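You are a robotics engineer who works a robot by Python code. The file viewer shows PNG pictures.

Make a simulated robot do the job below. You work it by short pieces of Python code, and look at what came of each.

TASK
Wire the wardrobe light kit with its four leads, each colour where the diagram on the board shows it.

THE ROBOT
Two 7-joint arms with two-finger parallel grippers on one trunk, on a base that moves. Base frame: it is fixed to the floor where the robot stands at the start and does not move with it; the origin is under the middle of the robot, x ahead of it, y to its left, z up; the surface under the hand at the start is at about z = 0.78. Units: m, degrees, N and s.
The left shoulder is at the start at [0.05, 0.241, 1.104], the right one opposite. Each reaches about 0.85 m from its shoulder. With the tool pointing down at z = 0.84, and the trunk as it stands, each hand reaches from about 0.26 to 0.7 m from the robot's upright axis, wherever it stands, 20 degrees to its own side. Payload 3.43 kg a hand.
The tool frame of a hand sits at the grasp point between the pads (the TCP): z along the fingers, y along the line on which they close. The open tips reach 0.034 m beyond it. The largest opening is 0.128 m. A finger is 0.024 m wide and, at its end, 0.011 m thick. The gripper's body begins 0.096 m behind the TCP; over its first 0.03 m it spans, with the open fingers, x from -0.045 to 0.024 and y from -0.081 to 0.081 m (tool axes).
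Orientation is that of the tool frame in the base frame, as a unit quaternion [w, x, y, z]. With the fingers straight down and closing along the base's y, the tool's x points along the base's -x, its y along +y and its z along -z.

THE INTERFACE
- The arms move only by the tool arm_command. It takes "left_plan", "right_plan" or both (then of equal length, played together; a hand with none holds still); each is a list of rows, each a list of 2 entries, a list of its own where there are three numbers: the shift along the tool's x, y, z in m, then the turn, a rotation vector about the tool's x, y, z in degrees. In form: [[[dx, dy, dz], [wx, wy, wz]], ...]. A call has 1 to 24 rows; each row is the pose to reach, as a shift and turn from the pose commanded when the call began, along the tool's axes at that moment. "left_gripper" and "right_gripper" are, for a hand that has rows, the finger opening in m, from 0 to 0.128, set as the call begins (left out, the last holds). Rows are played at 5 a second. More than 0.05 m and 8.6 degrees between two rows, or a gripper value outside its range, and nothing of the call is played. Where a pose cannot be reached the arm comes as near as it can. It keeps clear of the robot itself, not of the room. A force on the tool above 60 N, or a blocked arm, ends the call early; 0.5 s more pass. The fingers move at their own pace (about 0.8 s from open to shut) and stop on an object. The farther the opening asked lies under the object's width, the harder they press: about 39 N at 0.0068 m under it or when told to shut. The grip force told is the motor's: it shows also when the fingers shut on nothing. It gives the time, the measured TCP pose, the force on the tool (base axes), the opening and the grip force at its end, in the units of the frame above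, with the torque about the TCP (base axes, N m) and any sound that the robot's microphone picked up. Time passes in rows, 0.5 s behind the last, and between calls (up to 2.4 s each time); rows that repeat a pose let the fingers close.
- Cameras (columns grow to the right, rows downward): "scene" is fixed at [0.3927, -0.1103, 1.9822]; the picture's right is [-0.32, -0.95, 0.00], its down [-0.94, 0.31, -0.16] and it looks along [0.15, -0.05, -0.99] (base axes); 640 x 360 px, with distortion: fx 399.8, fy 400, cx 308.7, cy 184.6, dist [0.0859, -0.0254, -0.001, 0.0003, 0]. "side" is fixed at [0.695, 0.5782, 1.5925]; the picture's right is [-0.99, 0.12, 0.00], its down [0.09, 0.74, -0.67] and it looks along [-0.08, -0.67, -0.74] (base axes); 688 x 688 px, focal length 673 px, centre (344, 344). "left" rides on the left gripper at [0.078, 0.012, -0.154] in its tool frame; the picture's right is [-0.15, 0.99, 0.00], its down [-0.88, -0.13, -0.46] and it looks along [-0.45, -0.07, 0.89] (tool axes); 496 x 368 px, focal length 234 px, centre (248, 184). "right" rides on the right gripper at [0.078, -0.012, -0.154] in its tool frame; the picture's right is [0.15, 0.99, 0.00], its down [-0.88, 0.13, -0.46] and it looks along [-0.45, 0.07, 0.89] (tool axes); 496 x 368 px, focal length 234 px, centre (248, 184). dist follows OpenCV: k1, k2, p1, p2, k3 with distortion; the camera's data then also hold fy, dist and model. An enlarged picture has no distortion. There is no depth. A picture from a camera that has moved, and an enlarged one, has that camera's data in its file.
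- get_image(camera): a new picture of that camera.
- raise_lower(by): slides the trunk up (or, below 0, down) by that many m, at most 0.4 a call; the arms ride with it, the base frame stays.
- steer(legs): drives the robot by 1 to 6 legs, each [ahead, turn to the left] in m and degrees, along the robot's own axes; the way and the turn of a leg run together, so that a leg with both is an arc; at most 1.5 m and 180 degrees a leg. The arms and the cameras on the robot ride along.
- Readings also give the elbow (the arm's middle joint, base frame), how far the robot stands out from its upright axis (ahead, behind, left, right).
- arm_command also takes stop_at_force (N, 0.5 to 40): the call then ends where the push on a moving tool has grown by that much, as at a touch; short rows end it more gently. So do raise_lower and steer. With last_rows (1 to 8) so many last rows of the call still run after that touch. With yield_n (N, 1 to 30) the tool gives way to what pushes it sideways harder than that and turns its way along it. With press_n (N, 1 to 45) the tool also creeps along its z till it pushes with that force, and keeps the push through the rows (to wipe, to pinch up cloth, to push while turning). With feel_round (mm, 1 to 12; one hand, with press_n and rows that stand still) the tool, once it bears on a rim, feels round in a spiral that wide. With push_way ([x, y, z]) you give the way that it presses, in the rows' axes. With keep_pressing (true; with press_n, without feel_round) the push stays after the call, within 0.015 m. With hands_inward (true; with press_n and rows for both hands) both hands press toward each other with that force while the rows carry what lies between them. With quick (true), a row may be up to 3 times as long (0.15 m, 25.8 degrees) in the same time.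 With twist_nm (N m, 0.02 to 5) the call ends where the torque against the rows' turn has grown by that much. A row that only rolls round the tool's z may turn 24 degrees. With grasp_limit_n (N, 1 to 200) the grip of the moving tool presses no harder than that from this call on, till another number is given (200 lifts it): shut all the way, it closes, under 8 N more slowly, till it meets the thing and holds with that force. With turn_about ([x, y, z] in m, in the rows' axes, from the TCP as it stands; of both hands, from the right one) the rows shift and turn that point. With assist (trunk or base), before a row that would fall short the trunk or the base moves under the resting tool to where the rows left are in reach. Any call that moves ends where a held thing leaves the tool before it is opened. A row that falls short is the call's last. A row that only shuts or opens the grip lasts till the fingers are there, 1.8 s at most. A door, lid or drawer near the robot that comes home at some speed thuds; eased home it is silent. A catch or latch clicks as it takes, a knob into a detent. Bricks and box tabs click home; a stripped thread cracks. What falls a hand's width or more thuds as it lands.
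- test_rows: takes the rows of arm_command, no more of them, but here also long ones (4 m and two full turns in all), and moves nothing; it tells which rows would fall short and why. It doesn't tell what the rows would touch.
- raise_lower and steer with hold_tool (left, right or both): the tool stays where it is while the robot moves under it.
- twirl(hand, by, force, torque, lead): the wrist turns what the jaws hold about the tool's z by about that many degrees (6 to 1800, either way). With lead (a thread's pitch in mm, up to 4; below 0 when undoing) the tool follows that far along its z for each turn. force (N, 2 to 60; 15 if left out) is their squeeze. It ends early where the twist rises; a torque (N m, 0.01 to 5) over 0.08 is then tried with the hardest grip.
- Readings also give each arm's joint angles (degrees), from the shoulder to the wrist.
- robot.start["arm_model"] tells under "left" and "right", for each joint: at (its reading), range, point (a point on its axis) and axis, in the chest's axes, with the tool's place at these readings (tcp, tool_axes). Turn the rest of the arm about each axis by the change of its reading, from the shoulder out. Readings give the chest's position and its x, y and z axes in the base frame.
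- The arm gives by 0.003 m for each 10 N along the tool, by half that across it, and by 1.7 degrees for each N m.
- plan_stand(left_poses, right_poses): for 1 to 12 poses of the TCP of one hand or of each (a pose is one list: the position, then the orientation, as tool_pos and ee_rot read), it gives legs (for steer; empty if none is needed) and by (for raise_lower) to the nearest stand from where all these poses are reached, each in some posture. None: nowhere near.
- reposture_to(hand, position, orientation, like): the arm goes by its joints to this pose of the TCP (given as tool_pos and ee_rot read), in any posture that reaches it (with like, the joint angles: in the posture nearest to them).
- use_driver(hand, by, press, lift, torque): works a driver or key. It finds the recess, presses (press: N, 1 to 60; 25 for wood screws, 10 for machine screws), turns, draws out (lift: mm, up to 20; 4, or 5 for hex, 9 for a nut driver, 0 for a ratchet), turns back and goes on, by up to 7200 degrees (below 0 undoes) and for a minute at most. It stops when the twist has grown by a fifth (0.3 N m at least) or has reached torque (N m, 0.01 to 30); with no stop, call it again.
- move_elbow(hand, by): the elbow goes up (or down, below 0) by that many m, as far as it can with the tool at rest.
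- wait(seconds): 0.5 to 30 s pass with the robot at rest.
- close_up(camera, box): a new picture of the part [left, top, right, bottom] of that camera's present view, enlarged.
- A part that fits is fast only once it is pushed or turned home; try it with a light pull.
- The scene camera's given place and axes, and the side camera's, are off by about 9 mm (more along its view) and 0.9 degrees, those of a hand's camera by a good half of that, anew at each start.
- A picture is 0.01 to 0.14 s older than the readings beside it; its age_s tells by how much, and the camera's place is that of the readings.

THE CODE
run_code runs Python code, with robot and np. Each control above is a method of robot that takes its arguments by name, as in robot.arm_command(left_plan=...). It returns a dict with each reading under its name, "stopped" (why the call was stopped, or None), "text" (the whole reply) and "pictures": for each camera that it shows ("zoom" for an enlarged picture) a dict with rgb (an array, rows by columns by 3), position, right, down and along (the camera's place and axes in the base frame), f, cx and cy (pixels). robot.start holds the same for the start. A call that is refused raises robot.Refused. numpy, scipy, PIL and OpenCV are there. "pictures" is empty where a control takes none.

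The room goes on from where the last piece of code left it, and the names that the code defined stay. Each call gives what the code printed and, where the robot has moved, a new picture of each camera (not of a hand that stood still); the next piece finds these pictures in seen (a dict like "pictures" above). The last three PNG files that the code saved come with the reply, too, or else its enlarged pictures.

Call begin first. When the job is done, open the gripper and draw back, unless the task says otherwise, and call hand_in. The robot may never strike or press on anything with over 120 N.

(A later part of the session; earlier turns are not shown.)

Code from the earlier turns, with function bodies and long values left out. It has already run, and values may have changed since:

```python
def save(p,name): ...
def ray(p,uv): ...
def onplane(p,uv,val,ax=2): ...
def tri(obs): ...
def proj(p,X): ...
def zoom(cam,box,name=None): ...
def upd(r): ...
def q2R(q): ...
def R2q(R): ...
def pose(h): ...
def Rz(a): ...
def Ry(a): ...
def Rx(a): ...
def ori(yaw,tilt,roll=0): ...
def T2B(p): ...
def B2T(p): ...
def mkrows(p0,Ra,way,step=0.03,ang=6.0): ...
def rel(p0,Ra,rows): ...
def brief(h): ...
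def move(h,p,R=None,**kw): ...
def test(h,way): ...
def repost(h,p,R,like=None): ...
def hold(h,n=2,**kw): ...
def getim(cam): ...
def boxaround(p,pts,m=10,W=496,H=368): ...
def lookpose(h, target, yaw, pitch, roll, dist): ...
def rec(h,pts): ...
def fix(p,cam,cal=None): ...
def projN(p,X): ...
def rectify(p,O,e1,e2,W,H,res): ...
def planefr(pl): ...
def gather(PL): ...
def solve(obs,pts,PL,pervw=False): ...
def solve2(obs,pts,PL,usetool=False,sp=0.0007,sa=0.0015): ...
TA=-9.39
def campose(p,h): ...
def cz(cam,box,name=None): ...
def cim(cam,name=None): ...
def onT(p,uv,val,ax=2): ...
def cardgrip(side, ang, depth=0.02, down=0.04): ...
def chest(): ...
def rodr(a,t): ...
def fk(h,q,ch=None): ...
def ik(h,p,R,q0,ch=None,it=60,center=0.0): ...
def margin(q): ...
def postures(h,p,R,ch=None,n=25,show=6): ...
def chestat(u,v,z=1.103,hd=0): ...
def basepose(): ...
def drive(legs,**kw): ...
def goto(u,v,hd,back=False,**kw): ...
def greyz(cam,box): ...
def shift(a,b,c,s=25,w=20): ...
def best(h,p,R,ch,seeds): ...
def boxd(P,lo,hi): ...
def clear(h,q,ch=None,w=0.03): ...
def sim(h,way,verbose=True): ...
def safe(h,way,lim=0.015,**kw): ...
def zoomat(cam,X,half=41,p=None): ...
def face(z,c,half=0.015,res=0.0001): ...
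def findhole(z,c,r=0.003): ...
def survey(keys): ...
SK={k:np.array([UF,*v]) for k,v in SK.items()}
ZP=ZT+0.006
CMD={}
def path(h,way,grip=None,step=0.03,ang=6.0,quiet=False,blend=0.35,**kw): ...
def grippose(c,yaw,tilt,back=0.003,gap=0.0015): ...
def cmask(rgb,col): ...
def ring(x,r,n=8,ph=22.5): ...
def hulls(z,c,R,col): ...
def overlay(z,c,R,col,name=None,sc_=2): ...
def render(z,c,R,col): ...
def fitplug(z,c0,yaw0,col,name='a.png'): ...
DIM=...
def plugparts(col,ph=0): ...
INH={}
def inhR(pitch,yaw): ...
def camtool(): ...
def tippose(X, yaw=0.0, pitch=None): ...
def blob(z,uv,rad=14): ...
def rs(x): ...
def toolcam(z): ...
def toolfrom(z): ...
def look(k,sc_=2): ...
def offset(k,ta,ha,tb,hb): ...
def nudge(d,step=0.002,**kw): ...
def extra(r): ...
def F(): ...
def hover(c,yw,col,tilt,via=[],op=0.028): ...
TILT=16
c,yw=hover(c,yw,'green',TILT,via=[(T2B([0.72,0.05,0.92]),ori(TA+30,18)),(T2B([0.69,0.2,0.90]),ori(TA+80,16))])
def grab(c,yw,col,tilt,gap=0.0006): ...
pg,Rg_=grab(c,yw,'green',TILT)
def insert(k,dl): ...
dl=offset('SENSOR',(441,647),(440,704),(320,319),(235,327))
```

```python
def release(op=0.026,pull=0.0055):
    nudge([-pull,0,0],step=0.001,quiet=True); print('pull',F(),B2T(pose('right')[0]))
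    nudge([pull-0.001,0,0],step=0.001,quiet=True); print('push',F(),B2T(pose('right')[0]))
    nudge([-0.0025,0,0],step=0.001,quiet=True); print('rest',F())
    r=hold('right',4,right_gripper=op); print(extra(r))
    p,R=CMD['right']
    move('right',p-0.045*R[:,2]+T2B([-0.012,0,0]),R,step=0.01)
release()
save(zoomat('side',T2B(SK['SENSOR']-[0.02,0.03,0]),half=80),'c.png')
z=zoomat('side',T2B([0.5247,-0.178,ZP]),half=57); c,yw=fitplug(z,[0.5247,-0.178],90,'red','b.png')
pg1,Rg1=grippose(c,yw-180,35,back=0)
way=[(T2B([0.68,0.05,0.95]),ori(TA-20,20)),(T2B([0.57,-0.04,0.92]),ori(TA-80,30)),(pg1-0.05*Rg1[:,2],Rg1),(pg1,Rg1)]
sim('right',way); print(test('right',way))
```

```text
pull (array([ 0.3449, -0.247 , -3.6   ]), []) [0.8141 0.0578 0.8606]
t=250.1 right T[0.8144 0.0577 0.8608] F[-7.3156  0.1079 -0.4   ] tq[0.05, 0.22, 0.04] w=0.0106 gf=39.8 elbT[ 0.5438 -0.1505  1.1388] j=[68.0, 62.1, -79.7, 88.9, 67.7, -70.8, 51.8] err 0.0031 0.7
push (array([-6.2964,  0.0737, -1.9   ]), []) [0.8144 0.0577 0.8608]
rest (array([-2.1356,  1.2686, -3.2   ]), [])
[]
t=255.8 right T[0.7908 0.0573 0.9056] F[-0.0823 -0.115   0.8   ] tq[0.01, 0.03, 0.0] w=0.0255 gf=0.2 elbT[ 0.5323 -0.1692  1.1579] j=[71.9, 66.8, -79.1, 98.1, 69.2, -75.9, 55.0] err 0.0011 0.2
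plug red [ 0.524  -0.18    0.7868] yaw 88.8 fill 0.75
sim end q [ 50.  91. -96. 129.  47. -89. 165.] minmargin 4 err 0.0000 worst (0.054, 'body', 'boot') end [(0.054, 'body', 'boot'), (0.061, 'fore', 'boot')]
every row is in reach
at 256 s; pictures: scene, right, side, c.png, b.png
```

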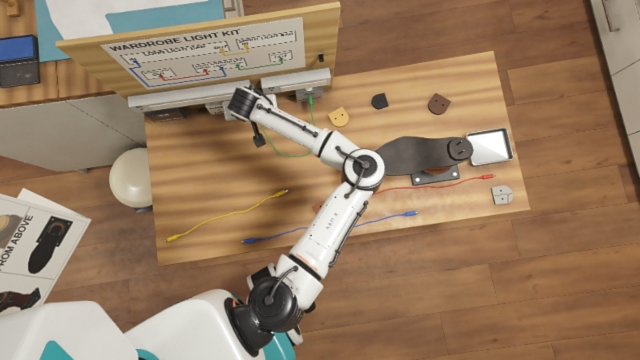

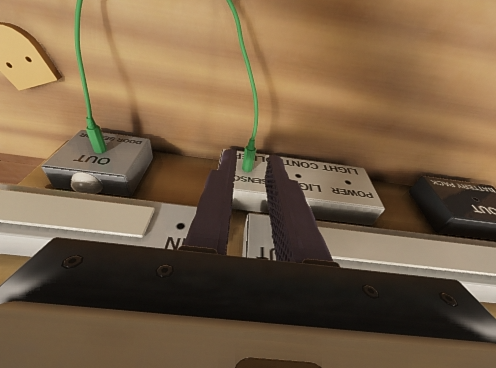

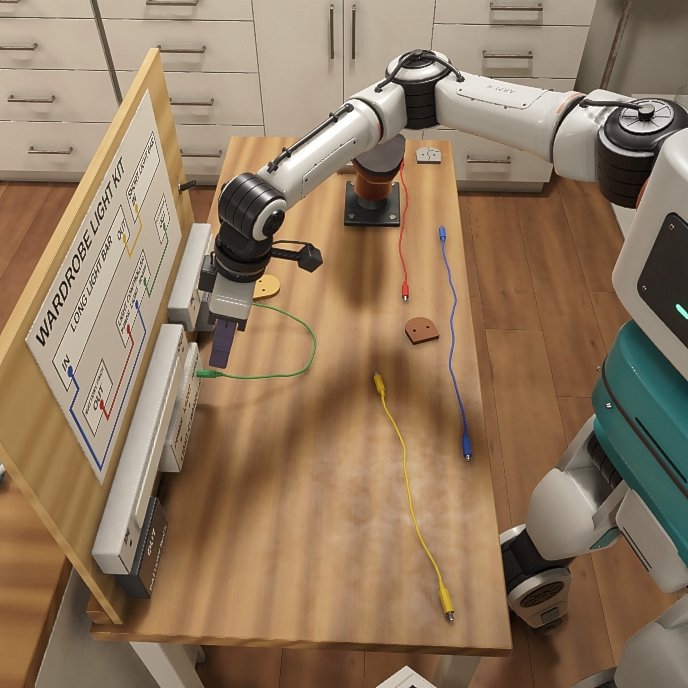

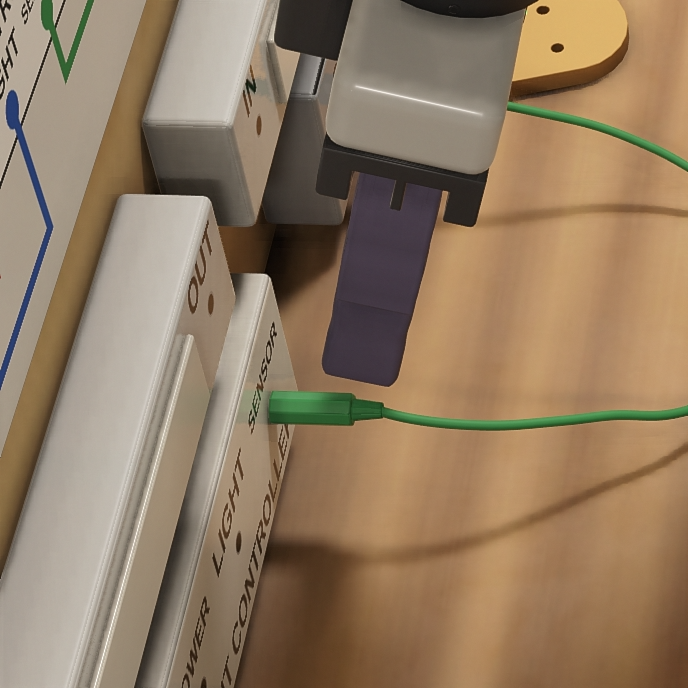

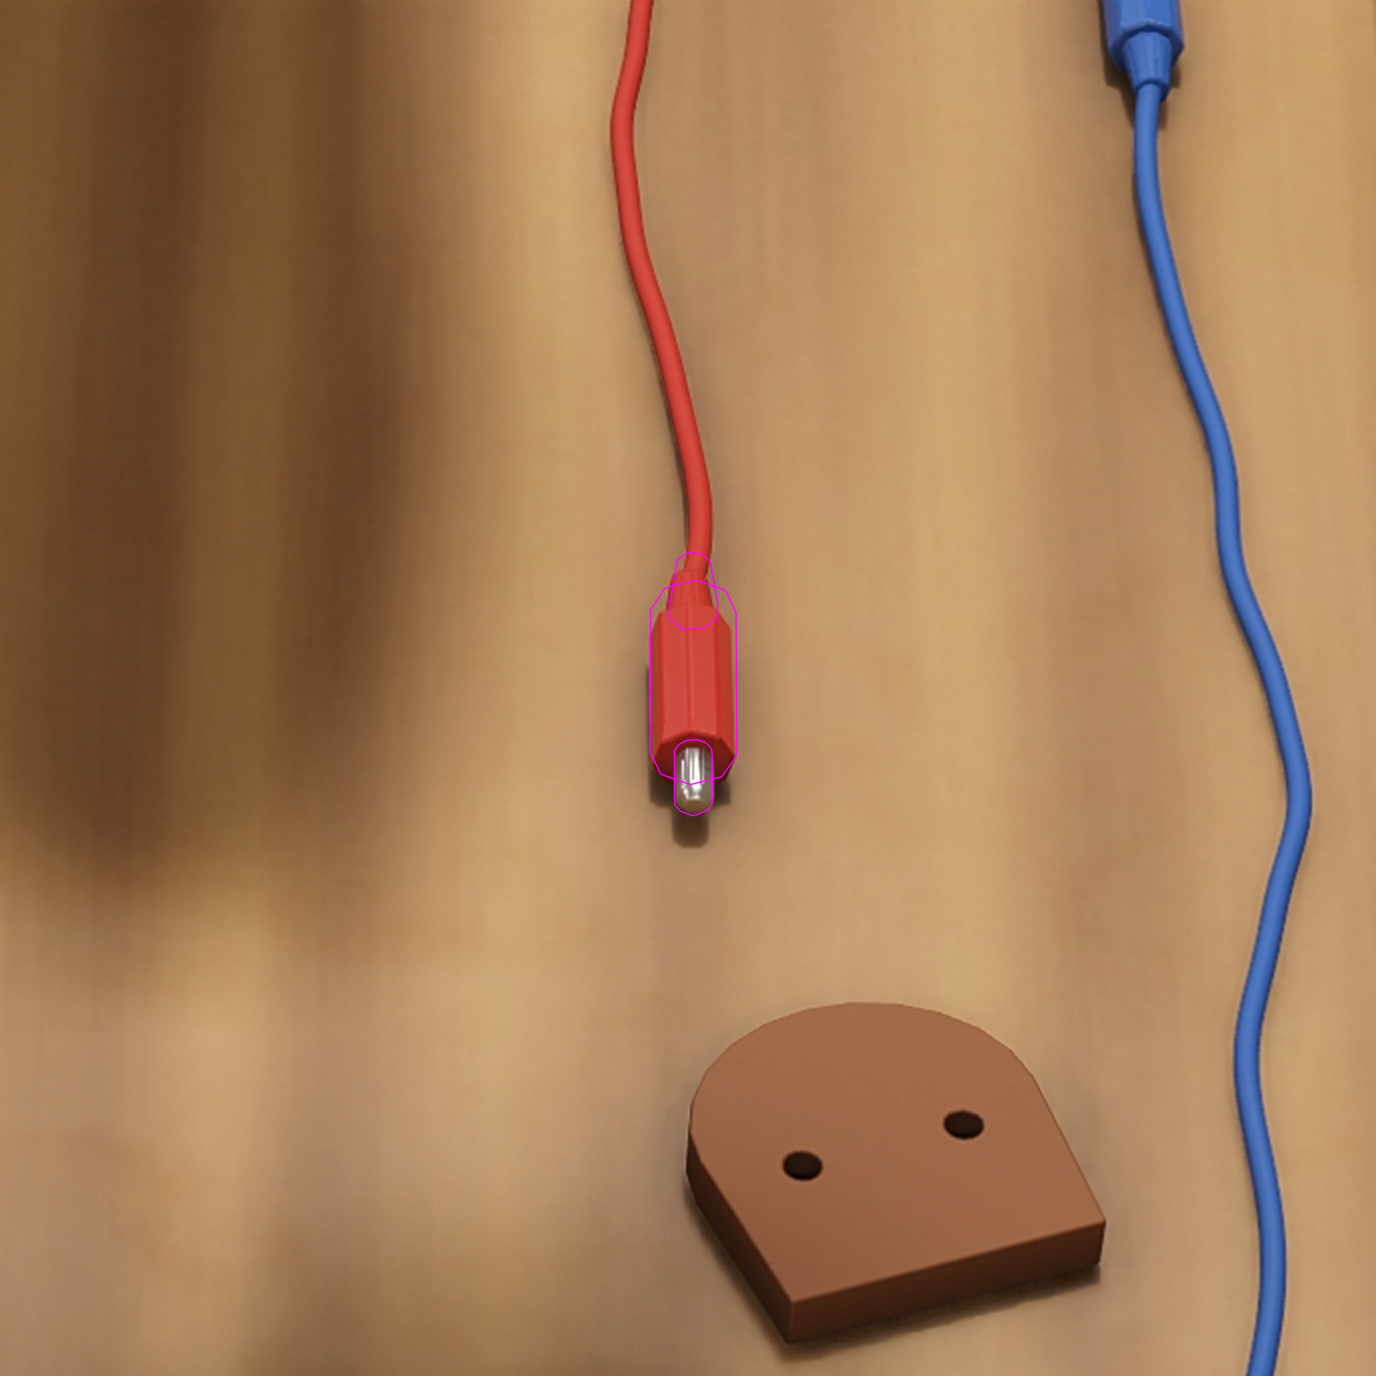

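```python
for k in('red','blue','yellow'): DIM[k]=[0.011,0.027,0.00275,0.011]
c,yw=fitplug(z,c,yw,'red',None)
pg1,Rg1=grippose(c,-82,30,back=0,gap=0.001)
way=[(T2B([0.68,0.05,0.95]),ori(TA-20,20)),(T2B([0.57,-0.05,0.92]),ori(TA-70,28)),(pg1-0.04*Rg1[:,2],Rg1)]
sim('right',way+[(pg1,Rg1)])
safe('right',way,grip=0.032); hold('right',2)
z=zoomat('right',T2B(c)); c,yw=fitplug(z,c,yw,'red','a.png')
```

```text
plug red [ 0.5242 -0.1783  0.7868] yaw 89.6 fill 0.85
sim end q [ 51.  97. -99. 133.  42. -80. 157.] minmargin 3 err 0.0000 worst (0.045, 'body', 'boot') end [(0.045, 'body', 'boot'), (0.068, 'fore', 'boot')]
sim end q [ 54.  98. -95. 138.  46. -87. 156.] minmargin 3 err 0.0000 worst (0.064, 'body', 'boot') end [(0.064, 'body', 'boot'), (0.093, 'fore', 'boot')]
t=259.9 right T[ 0.5192 -0.1442  0.8514] F[ 0.247   0.3449 -0.1   ] tq[0.03, -0.02, 0.01] w=0.0313 gf=0.1 elbT[ 0.3972 -0.254   1.2197] j=[48.4, 99.1, -90.4, 138.2, 46.5, -85.7, 155.9] err 0.0027 0.1
   clear [(0.06, 'body', 'boot'), (0.093, 'fore', 'boot')]
plug red [ 0.5267 -0.1776  0.7868] yaw 89.9 fill 0.89
at 260 s; pictures: scene, right, side, a.png
```

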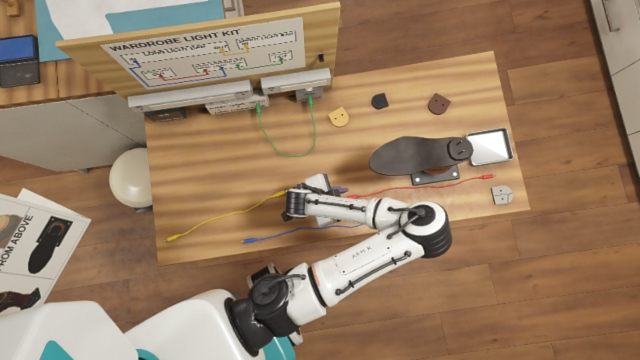

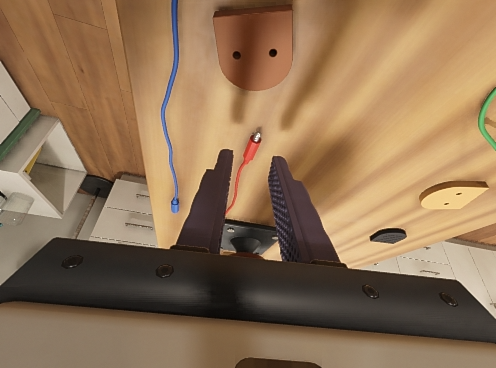

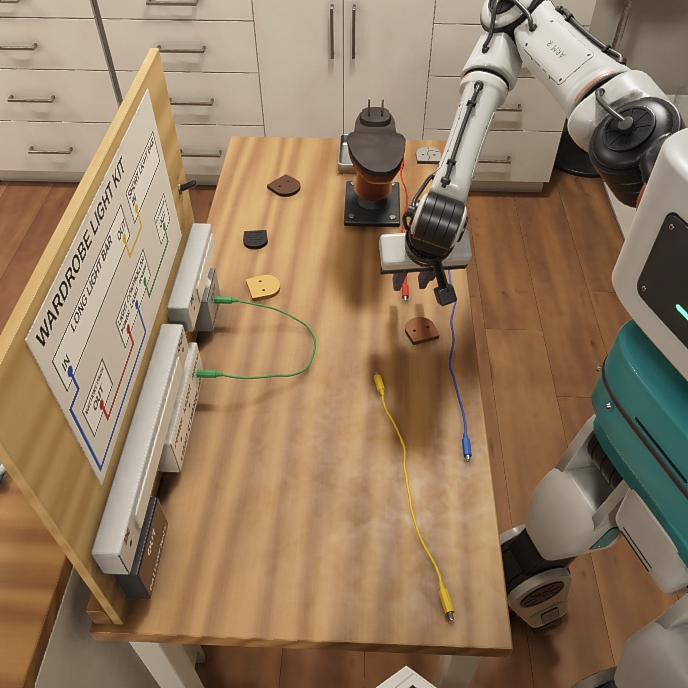

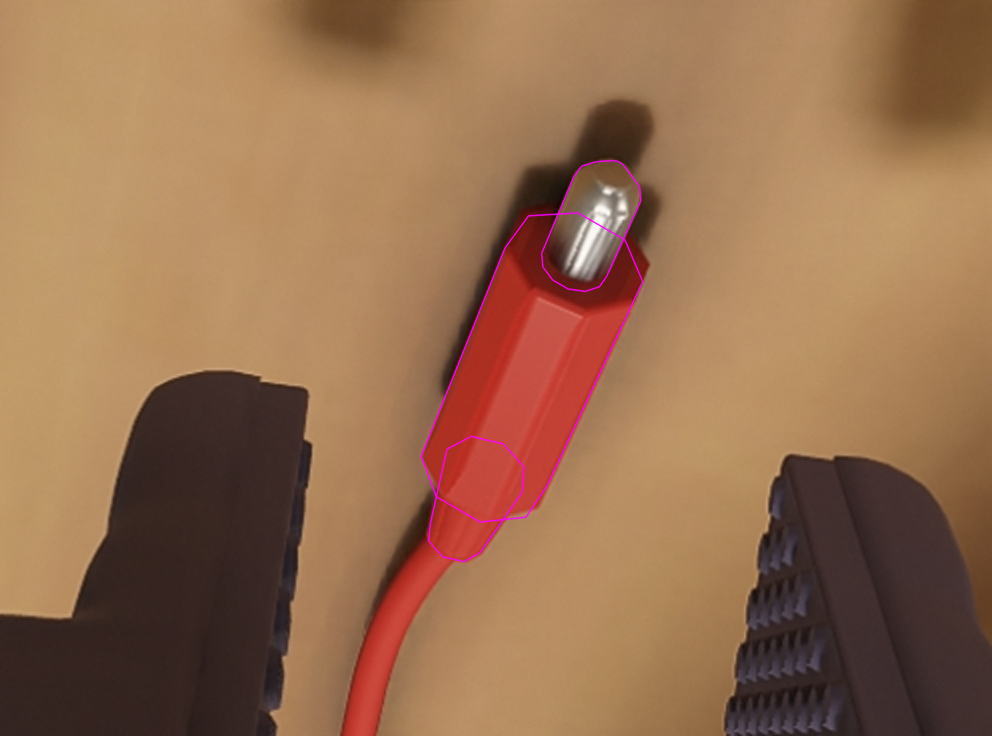

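```python
pg1,Rg1=grippose(c,-85,30,back=0,gap=0.001)
r=move('right',pg1-0.01*Rg1[:,2],Rg1,step=0.015,quiet=True)
r=move('right',pg1,Rg1,step=0.003,stop_at_force=5)
r=hold('right',5,right_gripper=0.0); print(brief('right'))
def gp(c,yaw,tilt,up): 
    p,R=grippose(c,yaw,tilt,back=0); return p+[0,0,up],R
safe('right',[gp(c+[0.005,0.01,0],-85,30,0.02),gp((0.61,-0.11),-100+15,30,0.025),gp((0.625,0.02),-80,28,0.025)],step=0.015)
```

```text
t=262.4 right T[ 0.5248 -0.1592  0.8177] F[ 0.6401 -0.8064 -0.1   ] tq[-0.01, 0.02, 0.01] w=0.0313 gf=0.2 elbT[ 0.408  -0.2542  1.2095] j=[46.0, 96.2, -92.9, 131.3, 44.8, -80.8, 157.9] err 0.0017 0.3
t=264.0 right T[ 0.525  -0.1591  0.8178] F[0.477  0.1802 0.3   ] tq[0.0, 0.03, 0.02] w=0.0106 gf=39.1 elbT[ 0.408  -0.2542  1.2095] j=[46.0, 96.1, -92.7, 131.1, 45.1, -81.0, 158.1]
sim end q [  58.   59.  -82.  117.   57. -107.  161.] minmargin 8 err 0.0000 worst (0.055, 'body', 'boot') end [(0.055, 'upper', 'boot'), (0.06, 'fore', 'boot')]
t=268.1 right T[0.6204 0.0335 0.8448] F[-0.4102  0.6417  0.5   ] tq[0.04, -0.01, 0.0] w=0.0106 gf=39.0 elbT[ 0.5428 -0.1433  1.122 ] j=[63.4, 59.9, -87.8, 117.8, 59.7, -104.6, 161.9] err 0.0029 0.2
   clear [(0.065, 'upper', 'boot'), (0.07, 'fore', 'boot')]
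at 268 s; pictures: scene, right, side
```

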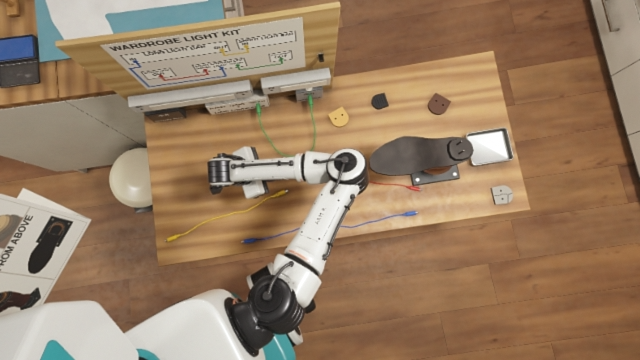

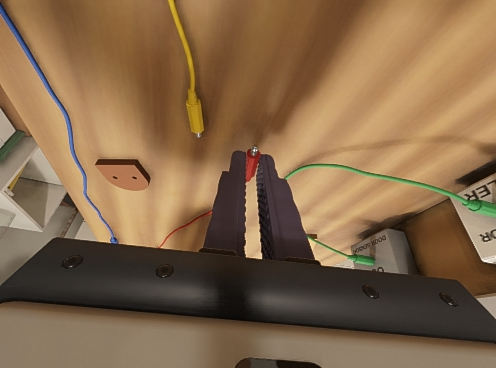

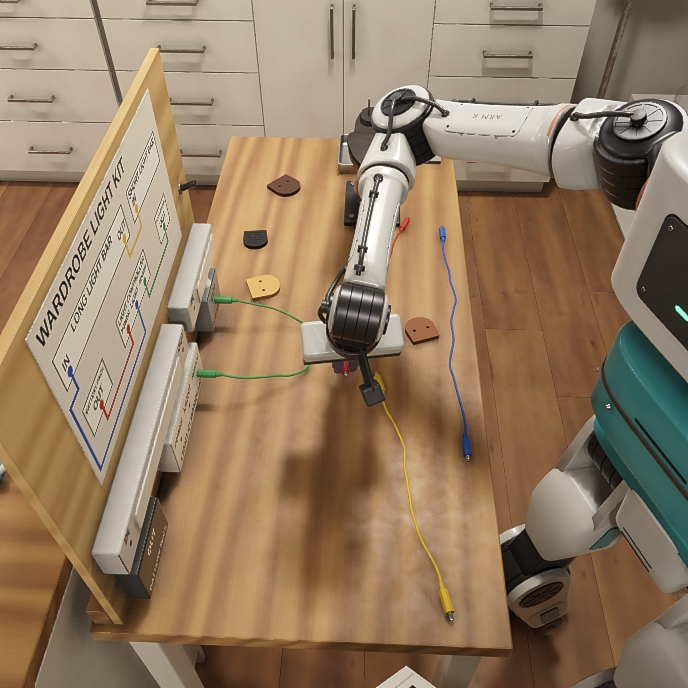

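```python
safe('right',[gp((0.645,0.14),-72,25,0.02),gp((0.655,0.28),-62,22,0.02)],step=0.015)
r=move('right',*gp((0.655,0.28),-62,22,0.001),step=0.005,stop_at_force=5)
r=hold('right',4,right_gripper=0.03)
safe('right',[gp((0.655,0.28),-62,22,0.06),(T2B([0.62,0.02,0.91]),ori(TA-70,16))])
```

```text
sim end q [  69.   18.  -87.   87.   60. -104.  152.] minmargin 9 err 0.0000 worst (0.069, 'upper', 'boot') end [(0.108, 'body', 'bars'), (0.129, 'body', 'low')]
t=272.3 right T[0.6513 0.2916 0.8388] F[0.1647 0.23   0.6   ] tq[-0.02, 0.02, -0.01] w=0.0106 gf=39.1 elbT[0.5912 0.0714 1.0911] j=[68.1, 17.9, -86.6, 85.7, 58.9, -104.7, 151.4] err 0.0033 0.4
   clear [(0.104, 'body', 'bars'), (0.127, 'body', 'low')]
t=273.5 right T[0.649  0.2905 0.8208] F[ 0.8048 -0.5764  3.5   ] tq[-0.14, -0.07, -0.01] w=0.0106 gf=39.0 elbT[0.5903 0.0753 1.0847] j=[67.0, 17.6, -88.4, 84.5, 57.9, -102.4, 151.8] err 0.0017 0.5
sim end q [ 66.  75. -78. 128.  69. -98. 144.] minmargin 6 err 0.0000 worst (0.081, 'upper', 'boot') end [(0.097, 'upper', 'boot'), (0.1, 'fore', 'boot')]
t=277.8 right T[0.6214 0.0205 0.9091] F[-0.5267 -0.4925  0.3   ] tq[-0.02, -0.02, 0.02] w=0.0297 gf=0.1 elbT[ 0.4967 -0.2031  1.1644] j=[66.1, 75.4, -77.0, 127.6, 69.8, -98.4, 143.3] err 0.0017 0.2
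   clear [(0.095, 'upper', 'boot'), (0.098, 'fore', 'boot')]
at 278 s; pictures: scene, right, side
```

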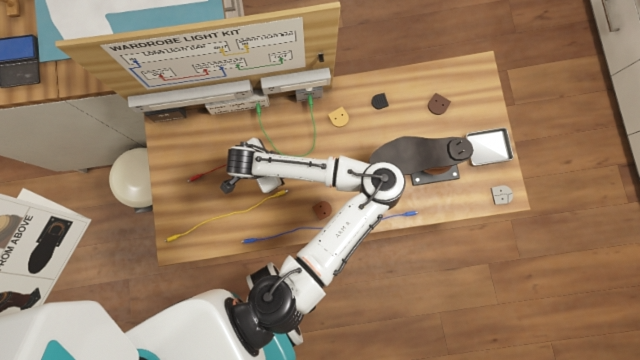

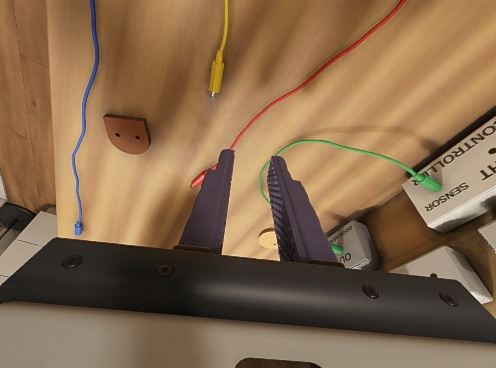

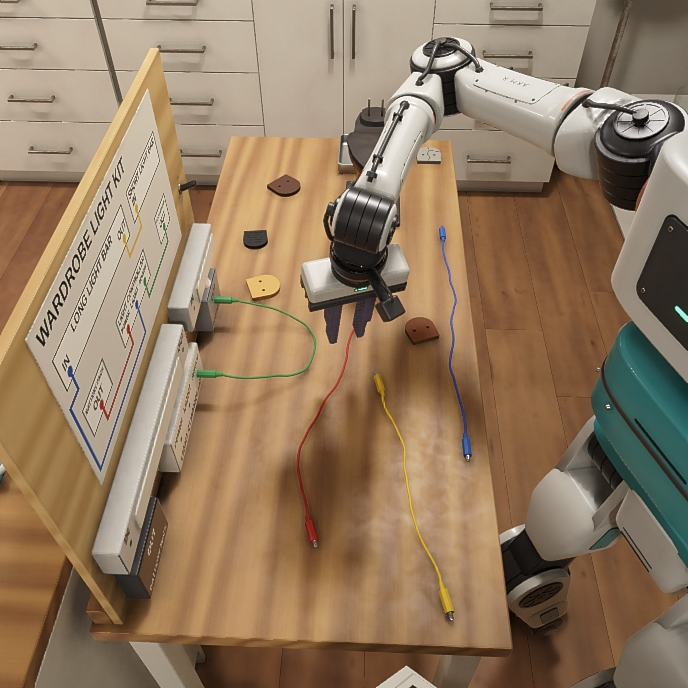

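```python
p=cim('right'); c0=onT(p,(203,177),ZP); print(c0)
z=zoomat('right',T2B(c0),p=p); c,yw=fitplug(z,c0+[0.003,0.005,0],-115,'red','a.png')
for y_ in(-95,-105,-115):
    pg,R=grippose(c,y_,16); sim('right',[(pg-0.03*R[:,2],R),(pg,R)])
```

```text
[ 0.6076 -0.1038  0.7868]
plug red [ 0.6037 -0.1132  0.7868] yaw -99.8 fill 0.60
sim end q [ 55.  89. -85. 117.  66. -77. 152.] minmargin 17 err 0.0000 worst (0.066, 'fore', 'boot') end [(0.066, 'fore', 'boot'), (0.077, 'body', 'boot')]
sim end q [ 55.  88. -84. 115.  69. -79. 159.] minmargin 13 err 0.0000 worst (0.065, 'fore', 'boot') end [(0.065, 'fore', 'boot'), (0.068, 'body', 'boot')]
sim end q [ 55.  87. -83. 112.  73. -80. 166.] minmargin 6 err 0.0000 worst (0.057, 'body', 'boot') end [(0.057, 'body', 'boot'), (0.063, 'fore', 'boot')]
at 278 s; pictures: a.png
```

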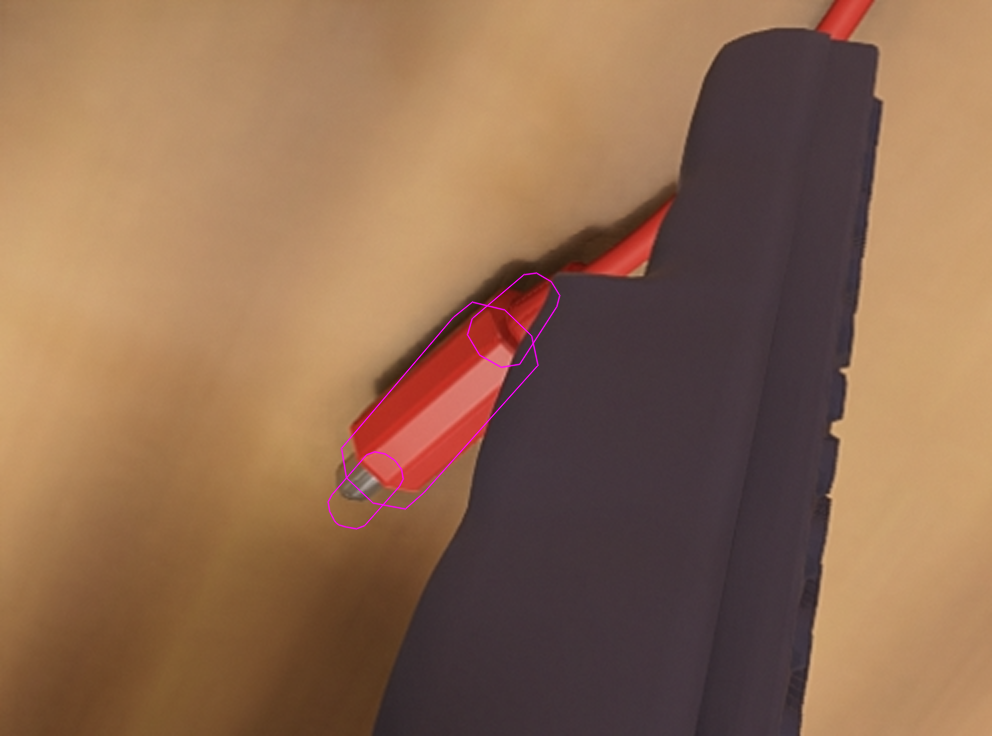

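```python
c,yw=hover(np.array([0.605,-0.107,ZP]),-107,'red',16)
```

```text
sim end q [ 58.  87. -81. 116.  72. -85. 161.] minmargin 11 err 0.0000 worst (0.08, 'body', 'boot') end [(0.08, 'body', 'boot'), (0.082, 'fore', 'boot')]
t=279.6 right T[ 0.6117 -0.088   0.8448] F[ 0.1476 -0.2797 -0.5   ] tq[0.0, -0.03, 0.01] w=0.0277 gf=0.1 elbT[ 0.4456 -0.2383  1.1844] j=[56.3, 87.4, -80.1, 116.2, 72.3, -84.6, 161.3] err 0.0030 0.1
   clear [(0.079, 'body', 'boot'), (0.081, 'fore', 'boot')]
plug red [ 0.6057 -0.109   0.7868] yaw -106.5 fill 0.96
at 280 s; pictures: scene, right, side, a.png
```

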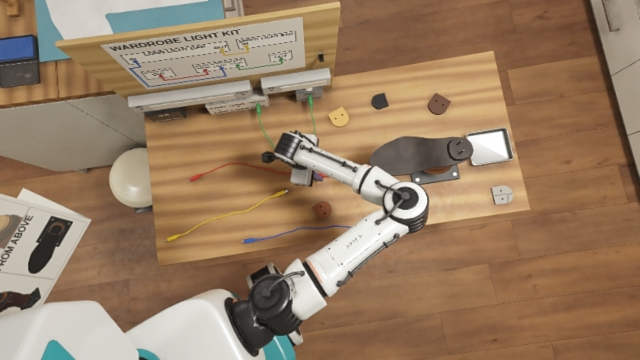

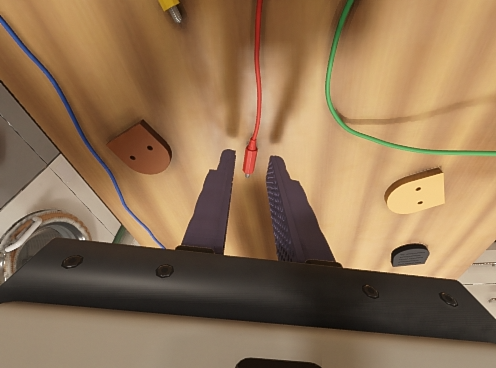

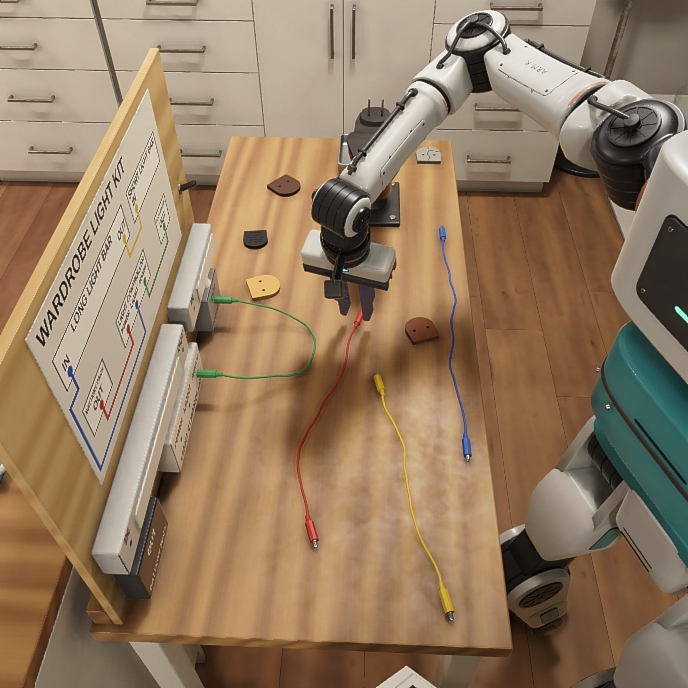

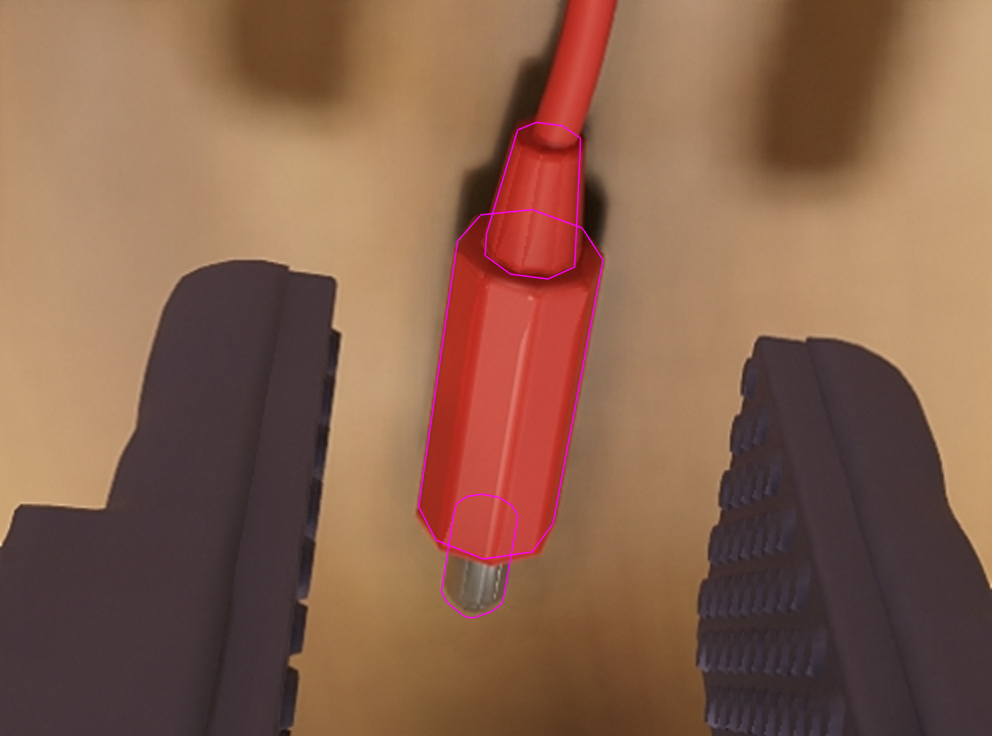

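```python
for k in('red','blue','yellow'): DIM[k]=[0.011,0.028,0.00275,0.010]
pg,Rg_=grab(c,yw,'red',16)
safe('right',[(pg+T2B([0,0.005,0.05]),Rg_),tippose([0.66,-0.02,0.86],-65),tippose([0.73,0.10,0.86],-25),tippose([0.79,0.165,0.84],-5),tippose(SK['POWER']-[0.025,0,0])],step=0.02,ang=5)
move('right',*tippose(SK['POWER']+[-0.006,0.0,0.0]),step=0.005); hold('right',2)
look('POWER')
```

```text
t=282.3 right T[ 0.6079 -0.0967  0.816 ] F[ 0.0326 -0.1973 -0.5   ] tq[-0.04, -0.05, -0.01] w=0.0277 gf=0.0 elbT[ 0.4465 -0.2385  1.1792] j=[53.0, 86.5, -82.3, 114.0, 69.5, -79.6, 161.0] err 0.0014 0.2
plug red [ 0.6051 -0.1097  0.7868] yaw -106.6 fill 0.97
in hand before closing [-0.0066  0.0018  0.0331]
t=284.4 right T[ 0.608  -0.0966  0.8161] F[ 0.8701 -0.9711 -0.5   ] tq[0.02, -0.03, -0.02] w=0.0106 gf=39.4 elbT[ 0.4465 -0.2385  1.1792] j=[53.0, 86.5, -82.3, 114.0, 69.5, -79.6, 161.0]
sim end q [ 69.  49. -80.  94.  61. -78.  69.] minmargin 12 err 0.0000 worst (0.046, 'body', 'bars') end [(0.046, 'body', 'bars'), (0.074, 'body', 'board')]
t=290.8 right T[0.776  0.1743 0.8625] F[-0.1313  0.181  -0.8   ] tq[0.0, 0.01, -0.01] w=0.0105 gf=39.4 elbT[ 0.5735 -0.0895  1.1303] j=[69.9, 49.4, -82.4, 94.4, 61.4, -77.2, 69.5] err 0.0018 0.1
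   clear [(0.047, 'body', 'bars'), (0.074, 'body', 'board')]
t=291.9 right T[0.7926 0.175  0.8622] F[-0.7559  0.2804 -0.5   ] tq[0.01, 0.01, 0.0] w=0.0105 gf=38.6 elbT[ 0.576  -0.0831  1.1291] j=[70.2, 47.9, -82.0, 89.7, 62.2, -76.4, 65.9] err 0.0024 0.5
model tip - socket (mm) [-7.5  0.1  1.9] axis [0.9999 0.0064 0.0003]
tip px a [441. 639.] b [296. 326.]
at 292 s; pictures: scene, right, side, a.png, b.png
```

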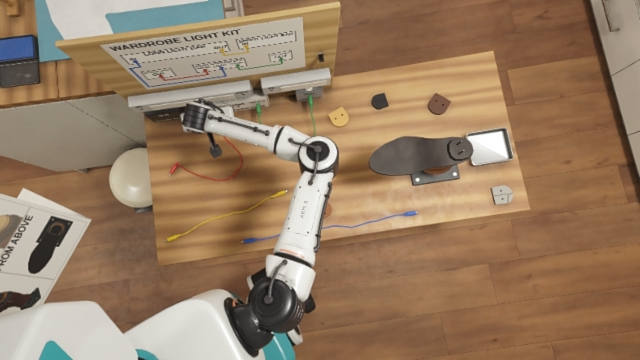

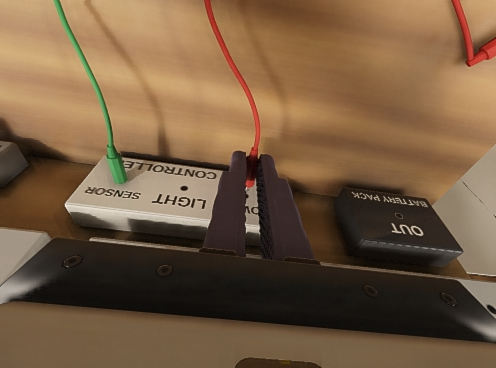

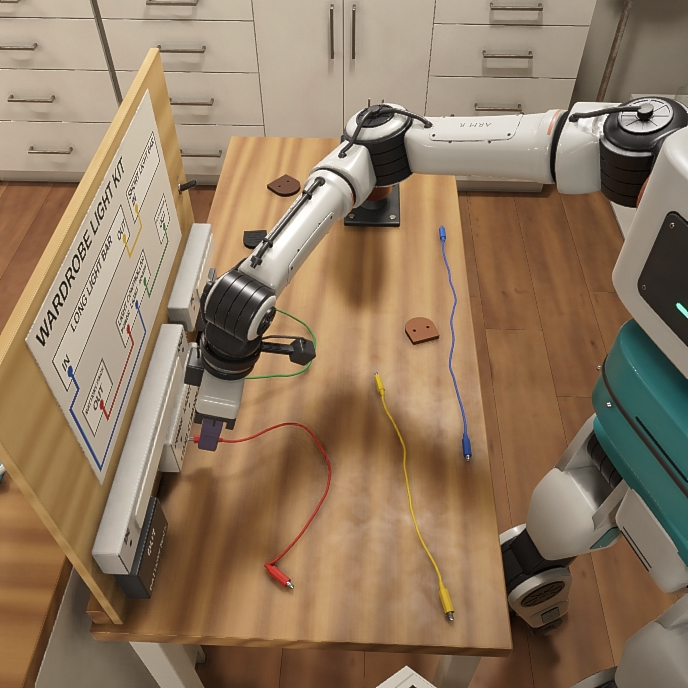

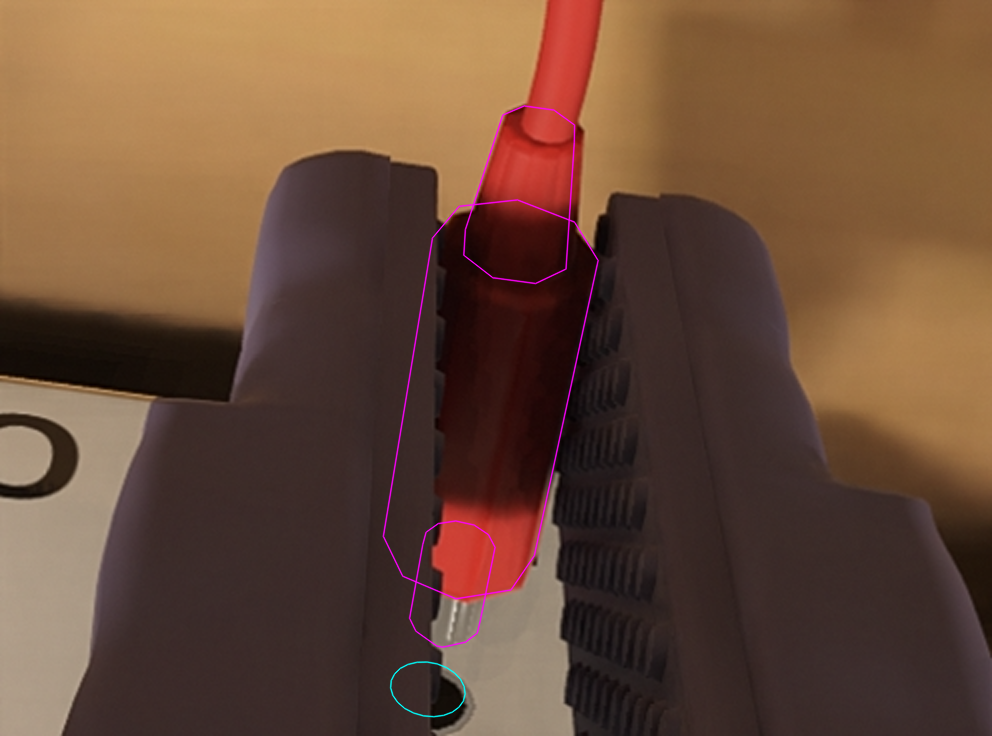

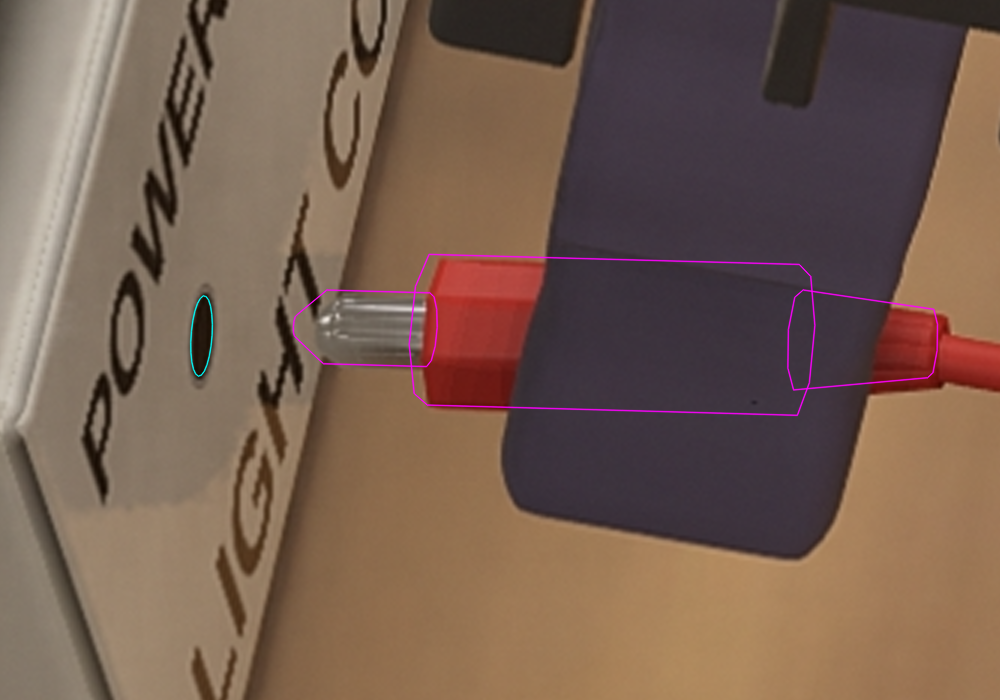

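```python
for k in('red','blue','yellow'): DIM[k]=[0.011,0.028,0.00275,0.0095]
dl=offset('POWER',(444,636),(428,701),(311,328),(202,336))
print(insert('POWER',dl)); look('POWER')
```

```text
tip - hole (mm) [-8.64  0.01  1.28] res px [-1.9  2.1  1.6  2.2]
entry None [-3.979  -0.4553  0.2   ] [] advance 0.006625004141758262
!! heard: snap
t=299.1 right T[0.8118 0.1738 0.8615] F[-9.4551 -1.6649  1.5   ] tq[0.0, 0.24, -0.01] w=0.0105 gf=39.4 elbT[ 0.5804 -0.074   1.1276] j=[70.6, 45.7, -81.3, 83.6, 63.7, -75.9, 61.8] err 0.0046 0.9
home None ['heard: snap'] [-8.7823 -2.6686  0.7   ] [] advance 0.012855368022581137
True
model tip - socket (mm) [ 9.   0.4 -0.3] axis [ 0.9999  0.0056 -0.0122]
tip px a [442. 634.] b [300. 320.]
at 300 s; pictures: scene, right, side, a.png, b.png
```

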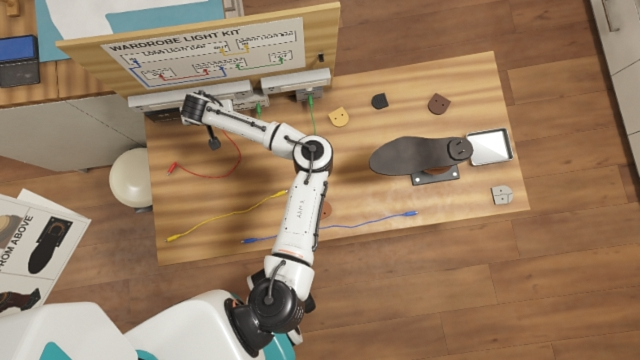

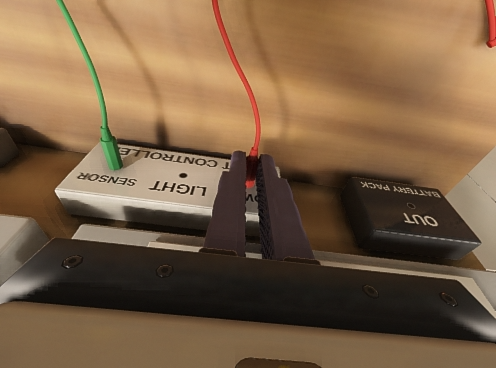

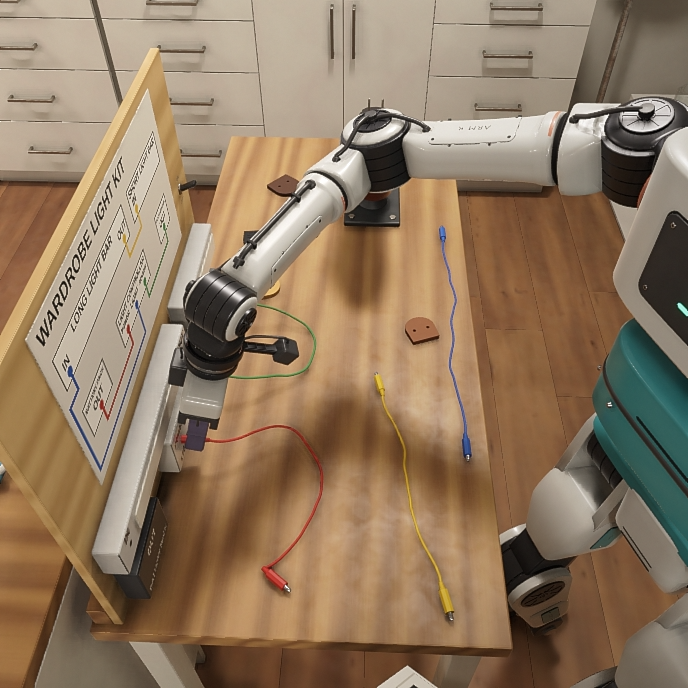

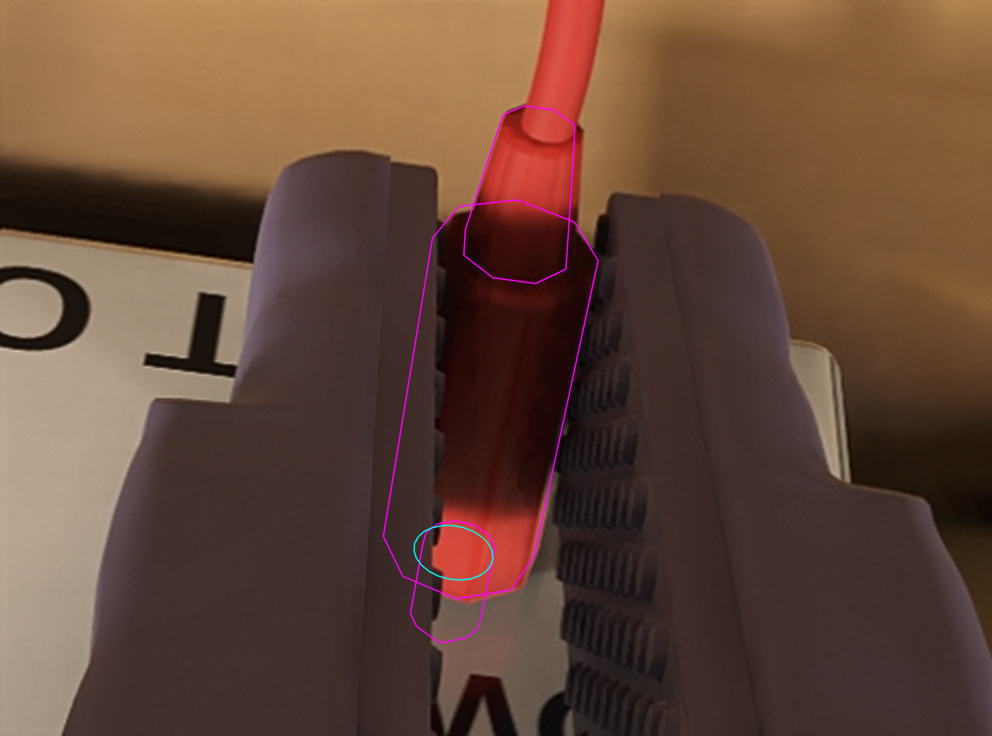

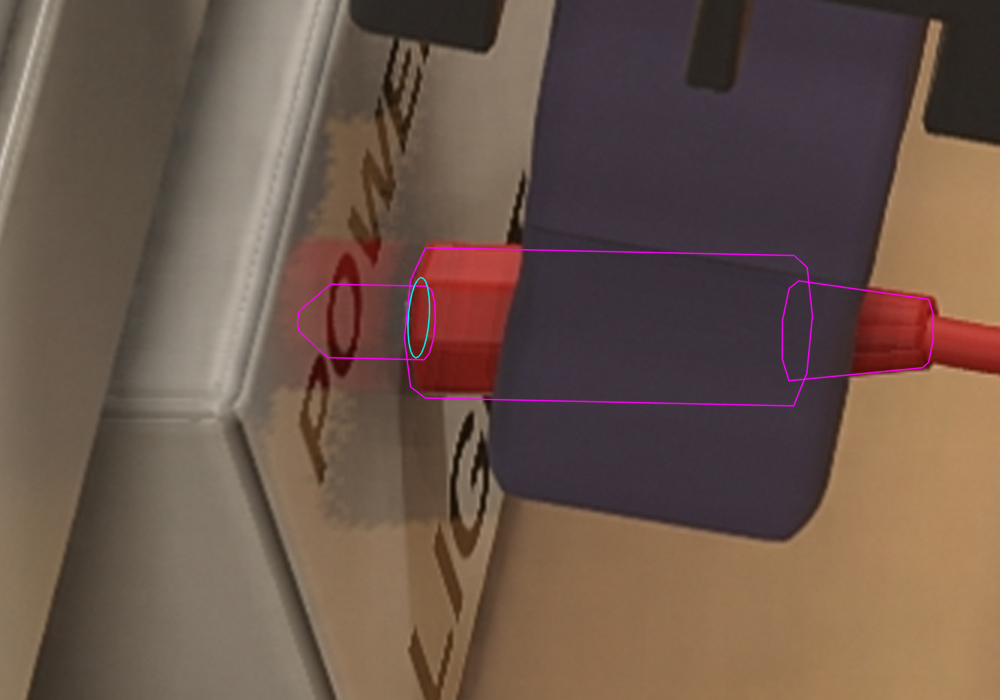

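```python
release(pull=0.007)
sdn=cim('side'); c0=onT(sdn,(277,580),ZP); z=zoomat('side',T2B(c0),half=57); c,yw=fitplug(z,c0,135,'red','b.png')
pg,R=grippose(c,yw,16)
via=[(T2B([0.72,0.25,0.92]),ori(TA+30,16)),(T2B([0.69,0.30,0.90]),ori(TA+90,16))]
sim('right',via+[(pg-0.03*R[:,2],R),(pg,R)])
c,yw=hover(c,yw,'red',16,via=via)
```

```text
pull (array([ 5.3455,  1.9989, -1.6   ]), []) [0.8108 0.1737 0.8598]
t=304.2 right T[0.8113 0.1738 0.8602] F[-7.6606  0.3549  1.9   ] tq[0.05, 0.18, 0.02] w=0.0105 gf=39.7 elbT[ 0.5821 -0.0733  1.1259] j=[70.4, 45.8, -81.2, 84.0, 63.3, -75.7, 61.9] err 0.0039 0.5
push (array([-6.4285, -0.3536,  1.6   ]), []) [0.8113 0.1738 0.8603]
rest (array([-2.2032, -0.1616,  0.4   ]), [])
[]
t=309.7 right T[0.7875 0.1737 0.9042] F[ 0.1313 -0.181   0.2   ] tq[0.05, 0.0, 0.03] w=0.0256 gf=0.1 elbT[ 0.5789 -0.0941  1.1442] j=[74.7, 49.8, -81.1, 93.7, 65.4, -81.2, 66.4] err 0.0010 0.2
plug red [0.6942 0.3464 0.7868] yaw 142.2 fill 0.95
sim end q [ 71.  22. -85.  61.  92. -77. -84.] minmargin 34 err 0.0000 worst (-0.005, 'cam', 'bars') end [(-0.005, 'cam', 'bars'), (0.026, 'cam', 'board')]
sim end q [ 74.  24. -85.  63.  93. -80. -84.] minmargin 34 err 0.0000 worst (0.015, 'cam', 'bars') end [(0.015, 'cam', 'bars'), (0.02, 'cam', 'board')]
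t=315.6 right T[0.7102 0.334  0.8477] F[-0.6083  0.0008 -0.3   ] tq[-0.01, -0.04, 0.02] w=0.0287 gf=0.2 elbT[0.6028 0.0436 1.1158] j=[73.3, 23.9, -83.8, 63.0, 92.8, -80.3, -83.4] err 0.0013 0.2
   clear [(0.014, 'cam', 'bars'), (0.021, 'cam', 'board')]
plug red [0.6937 0.3451 0.7868] yaw 142.7 fill 0.97
at 316 s; pictures: scene, right, side, b.png, a.png
```

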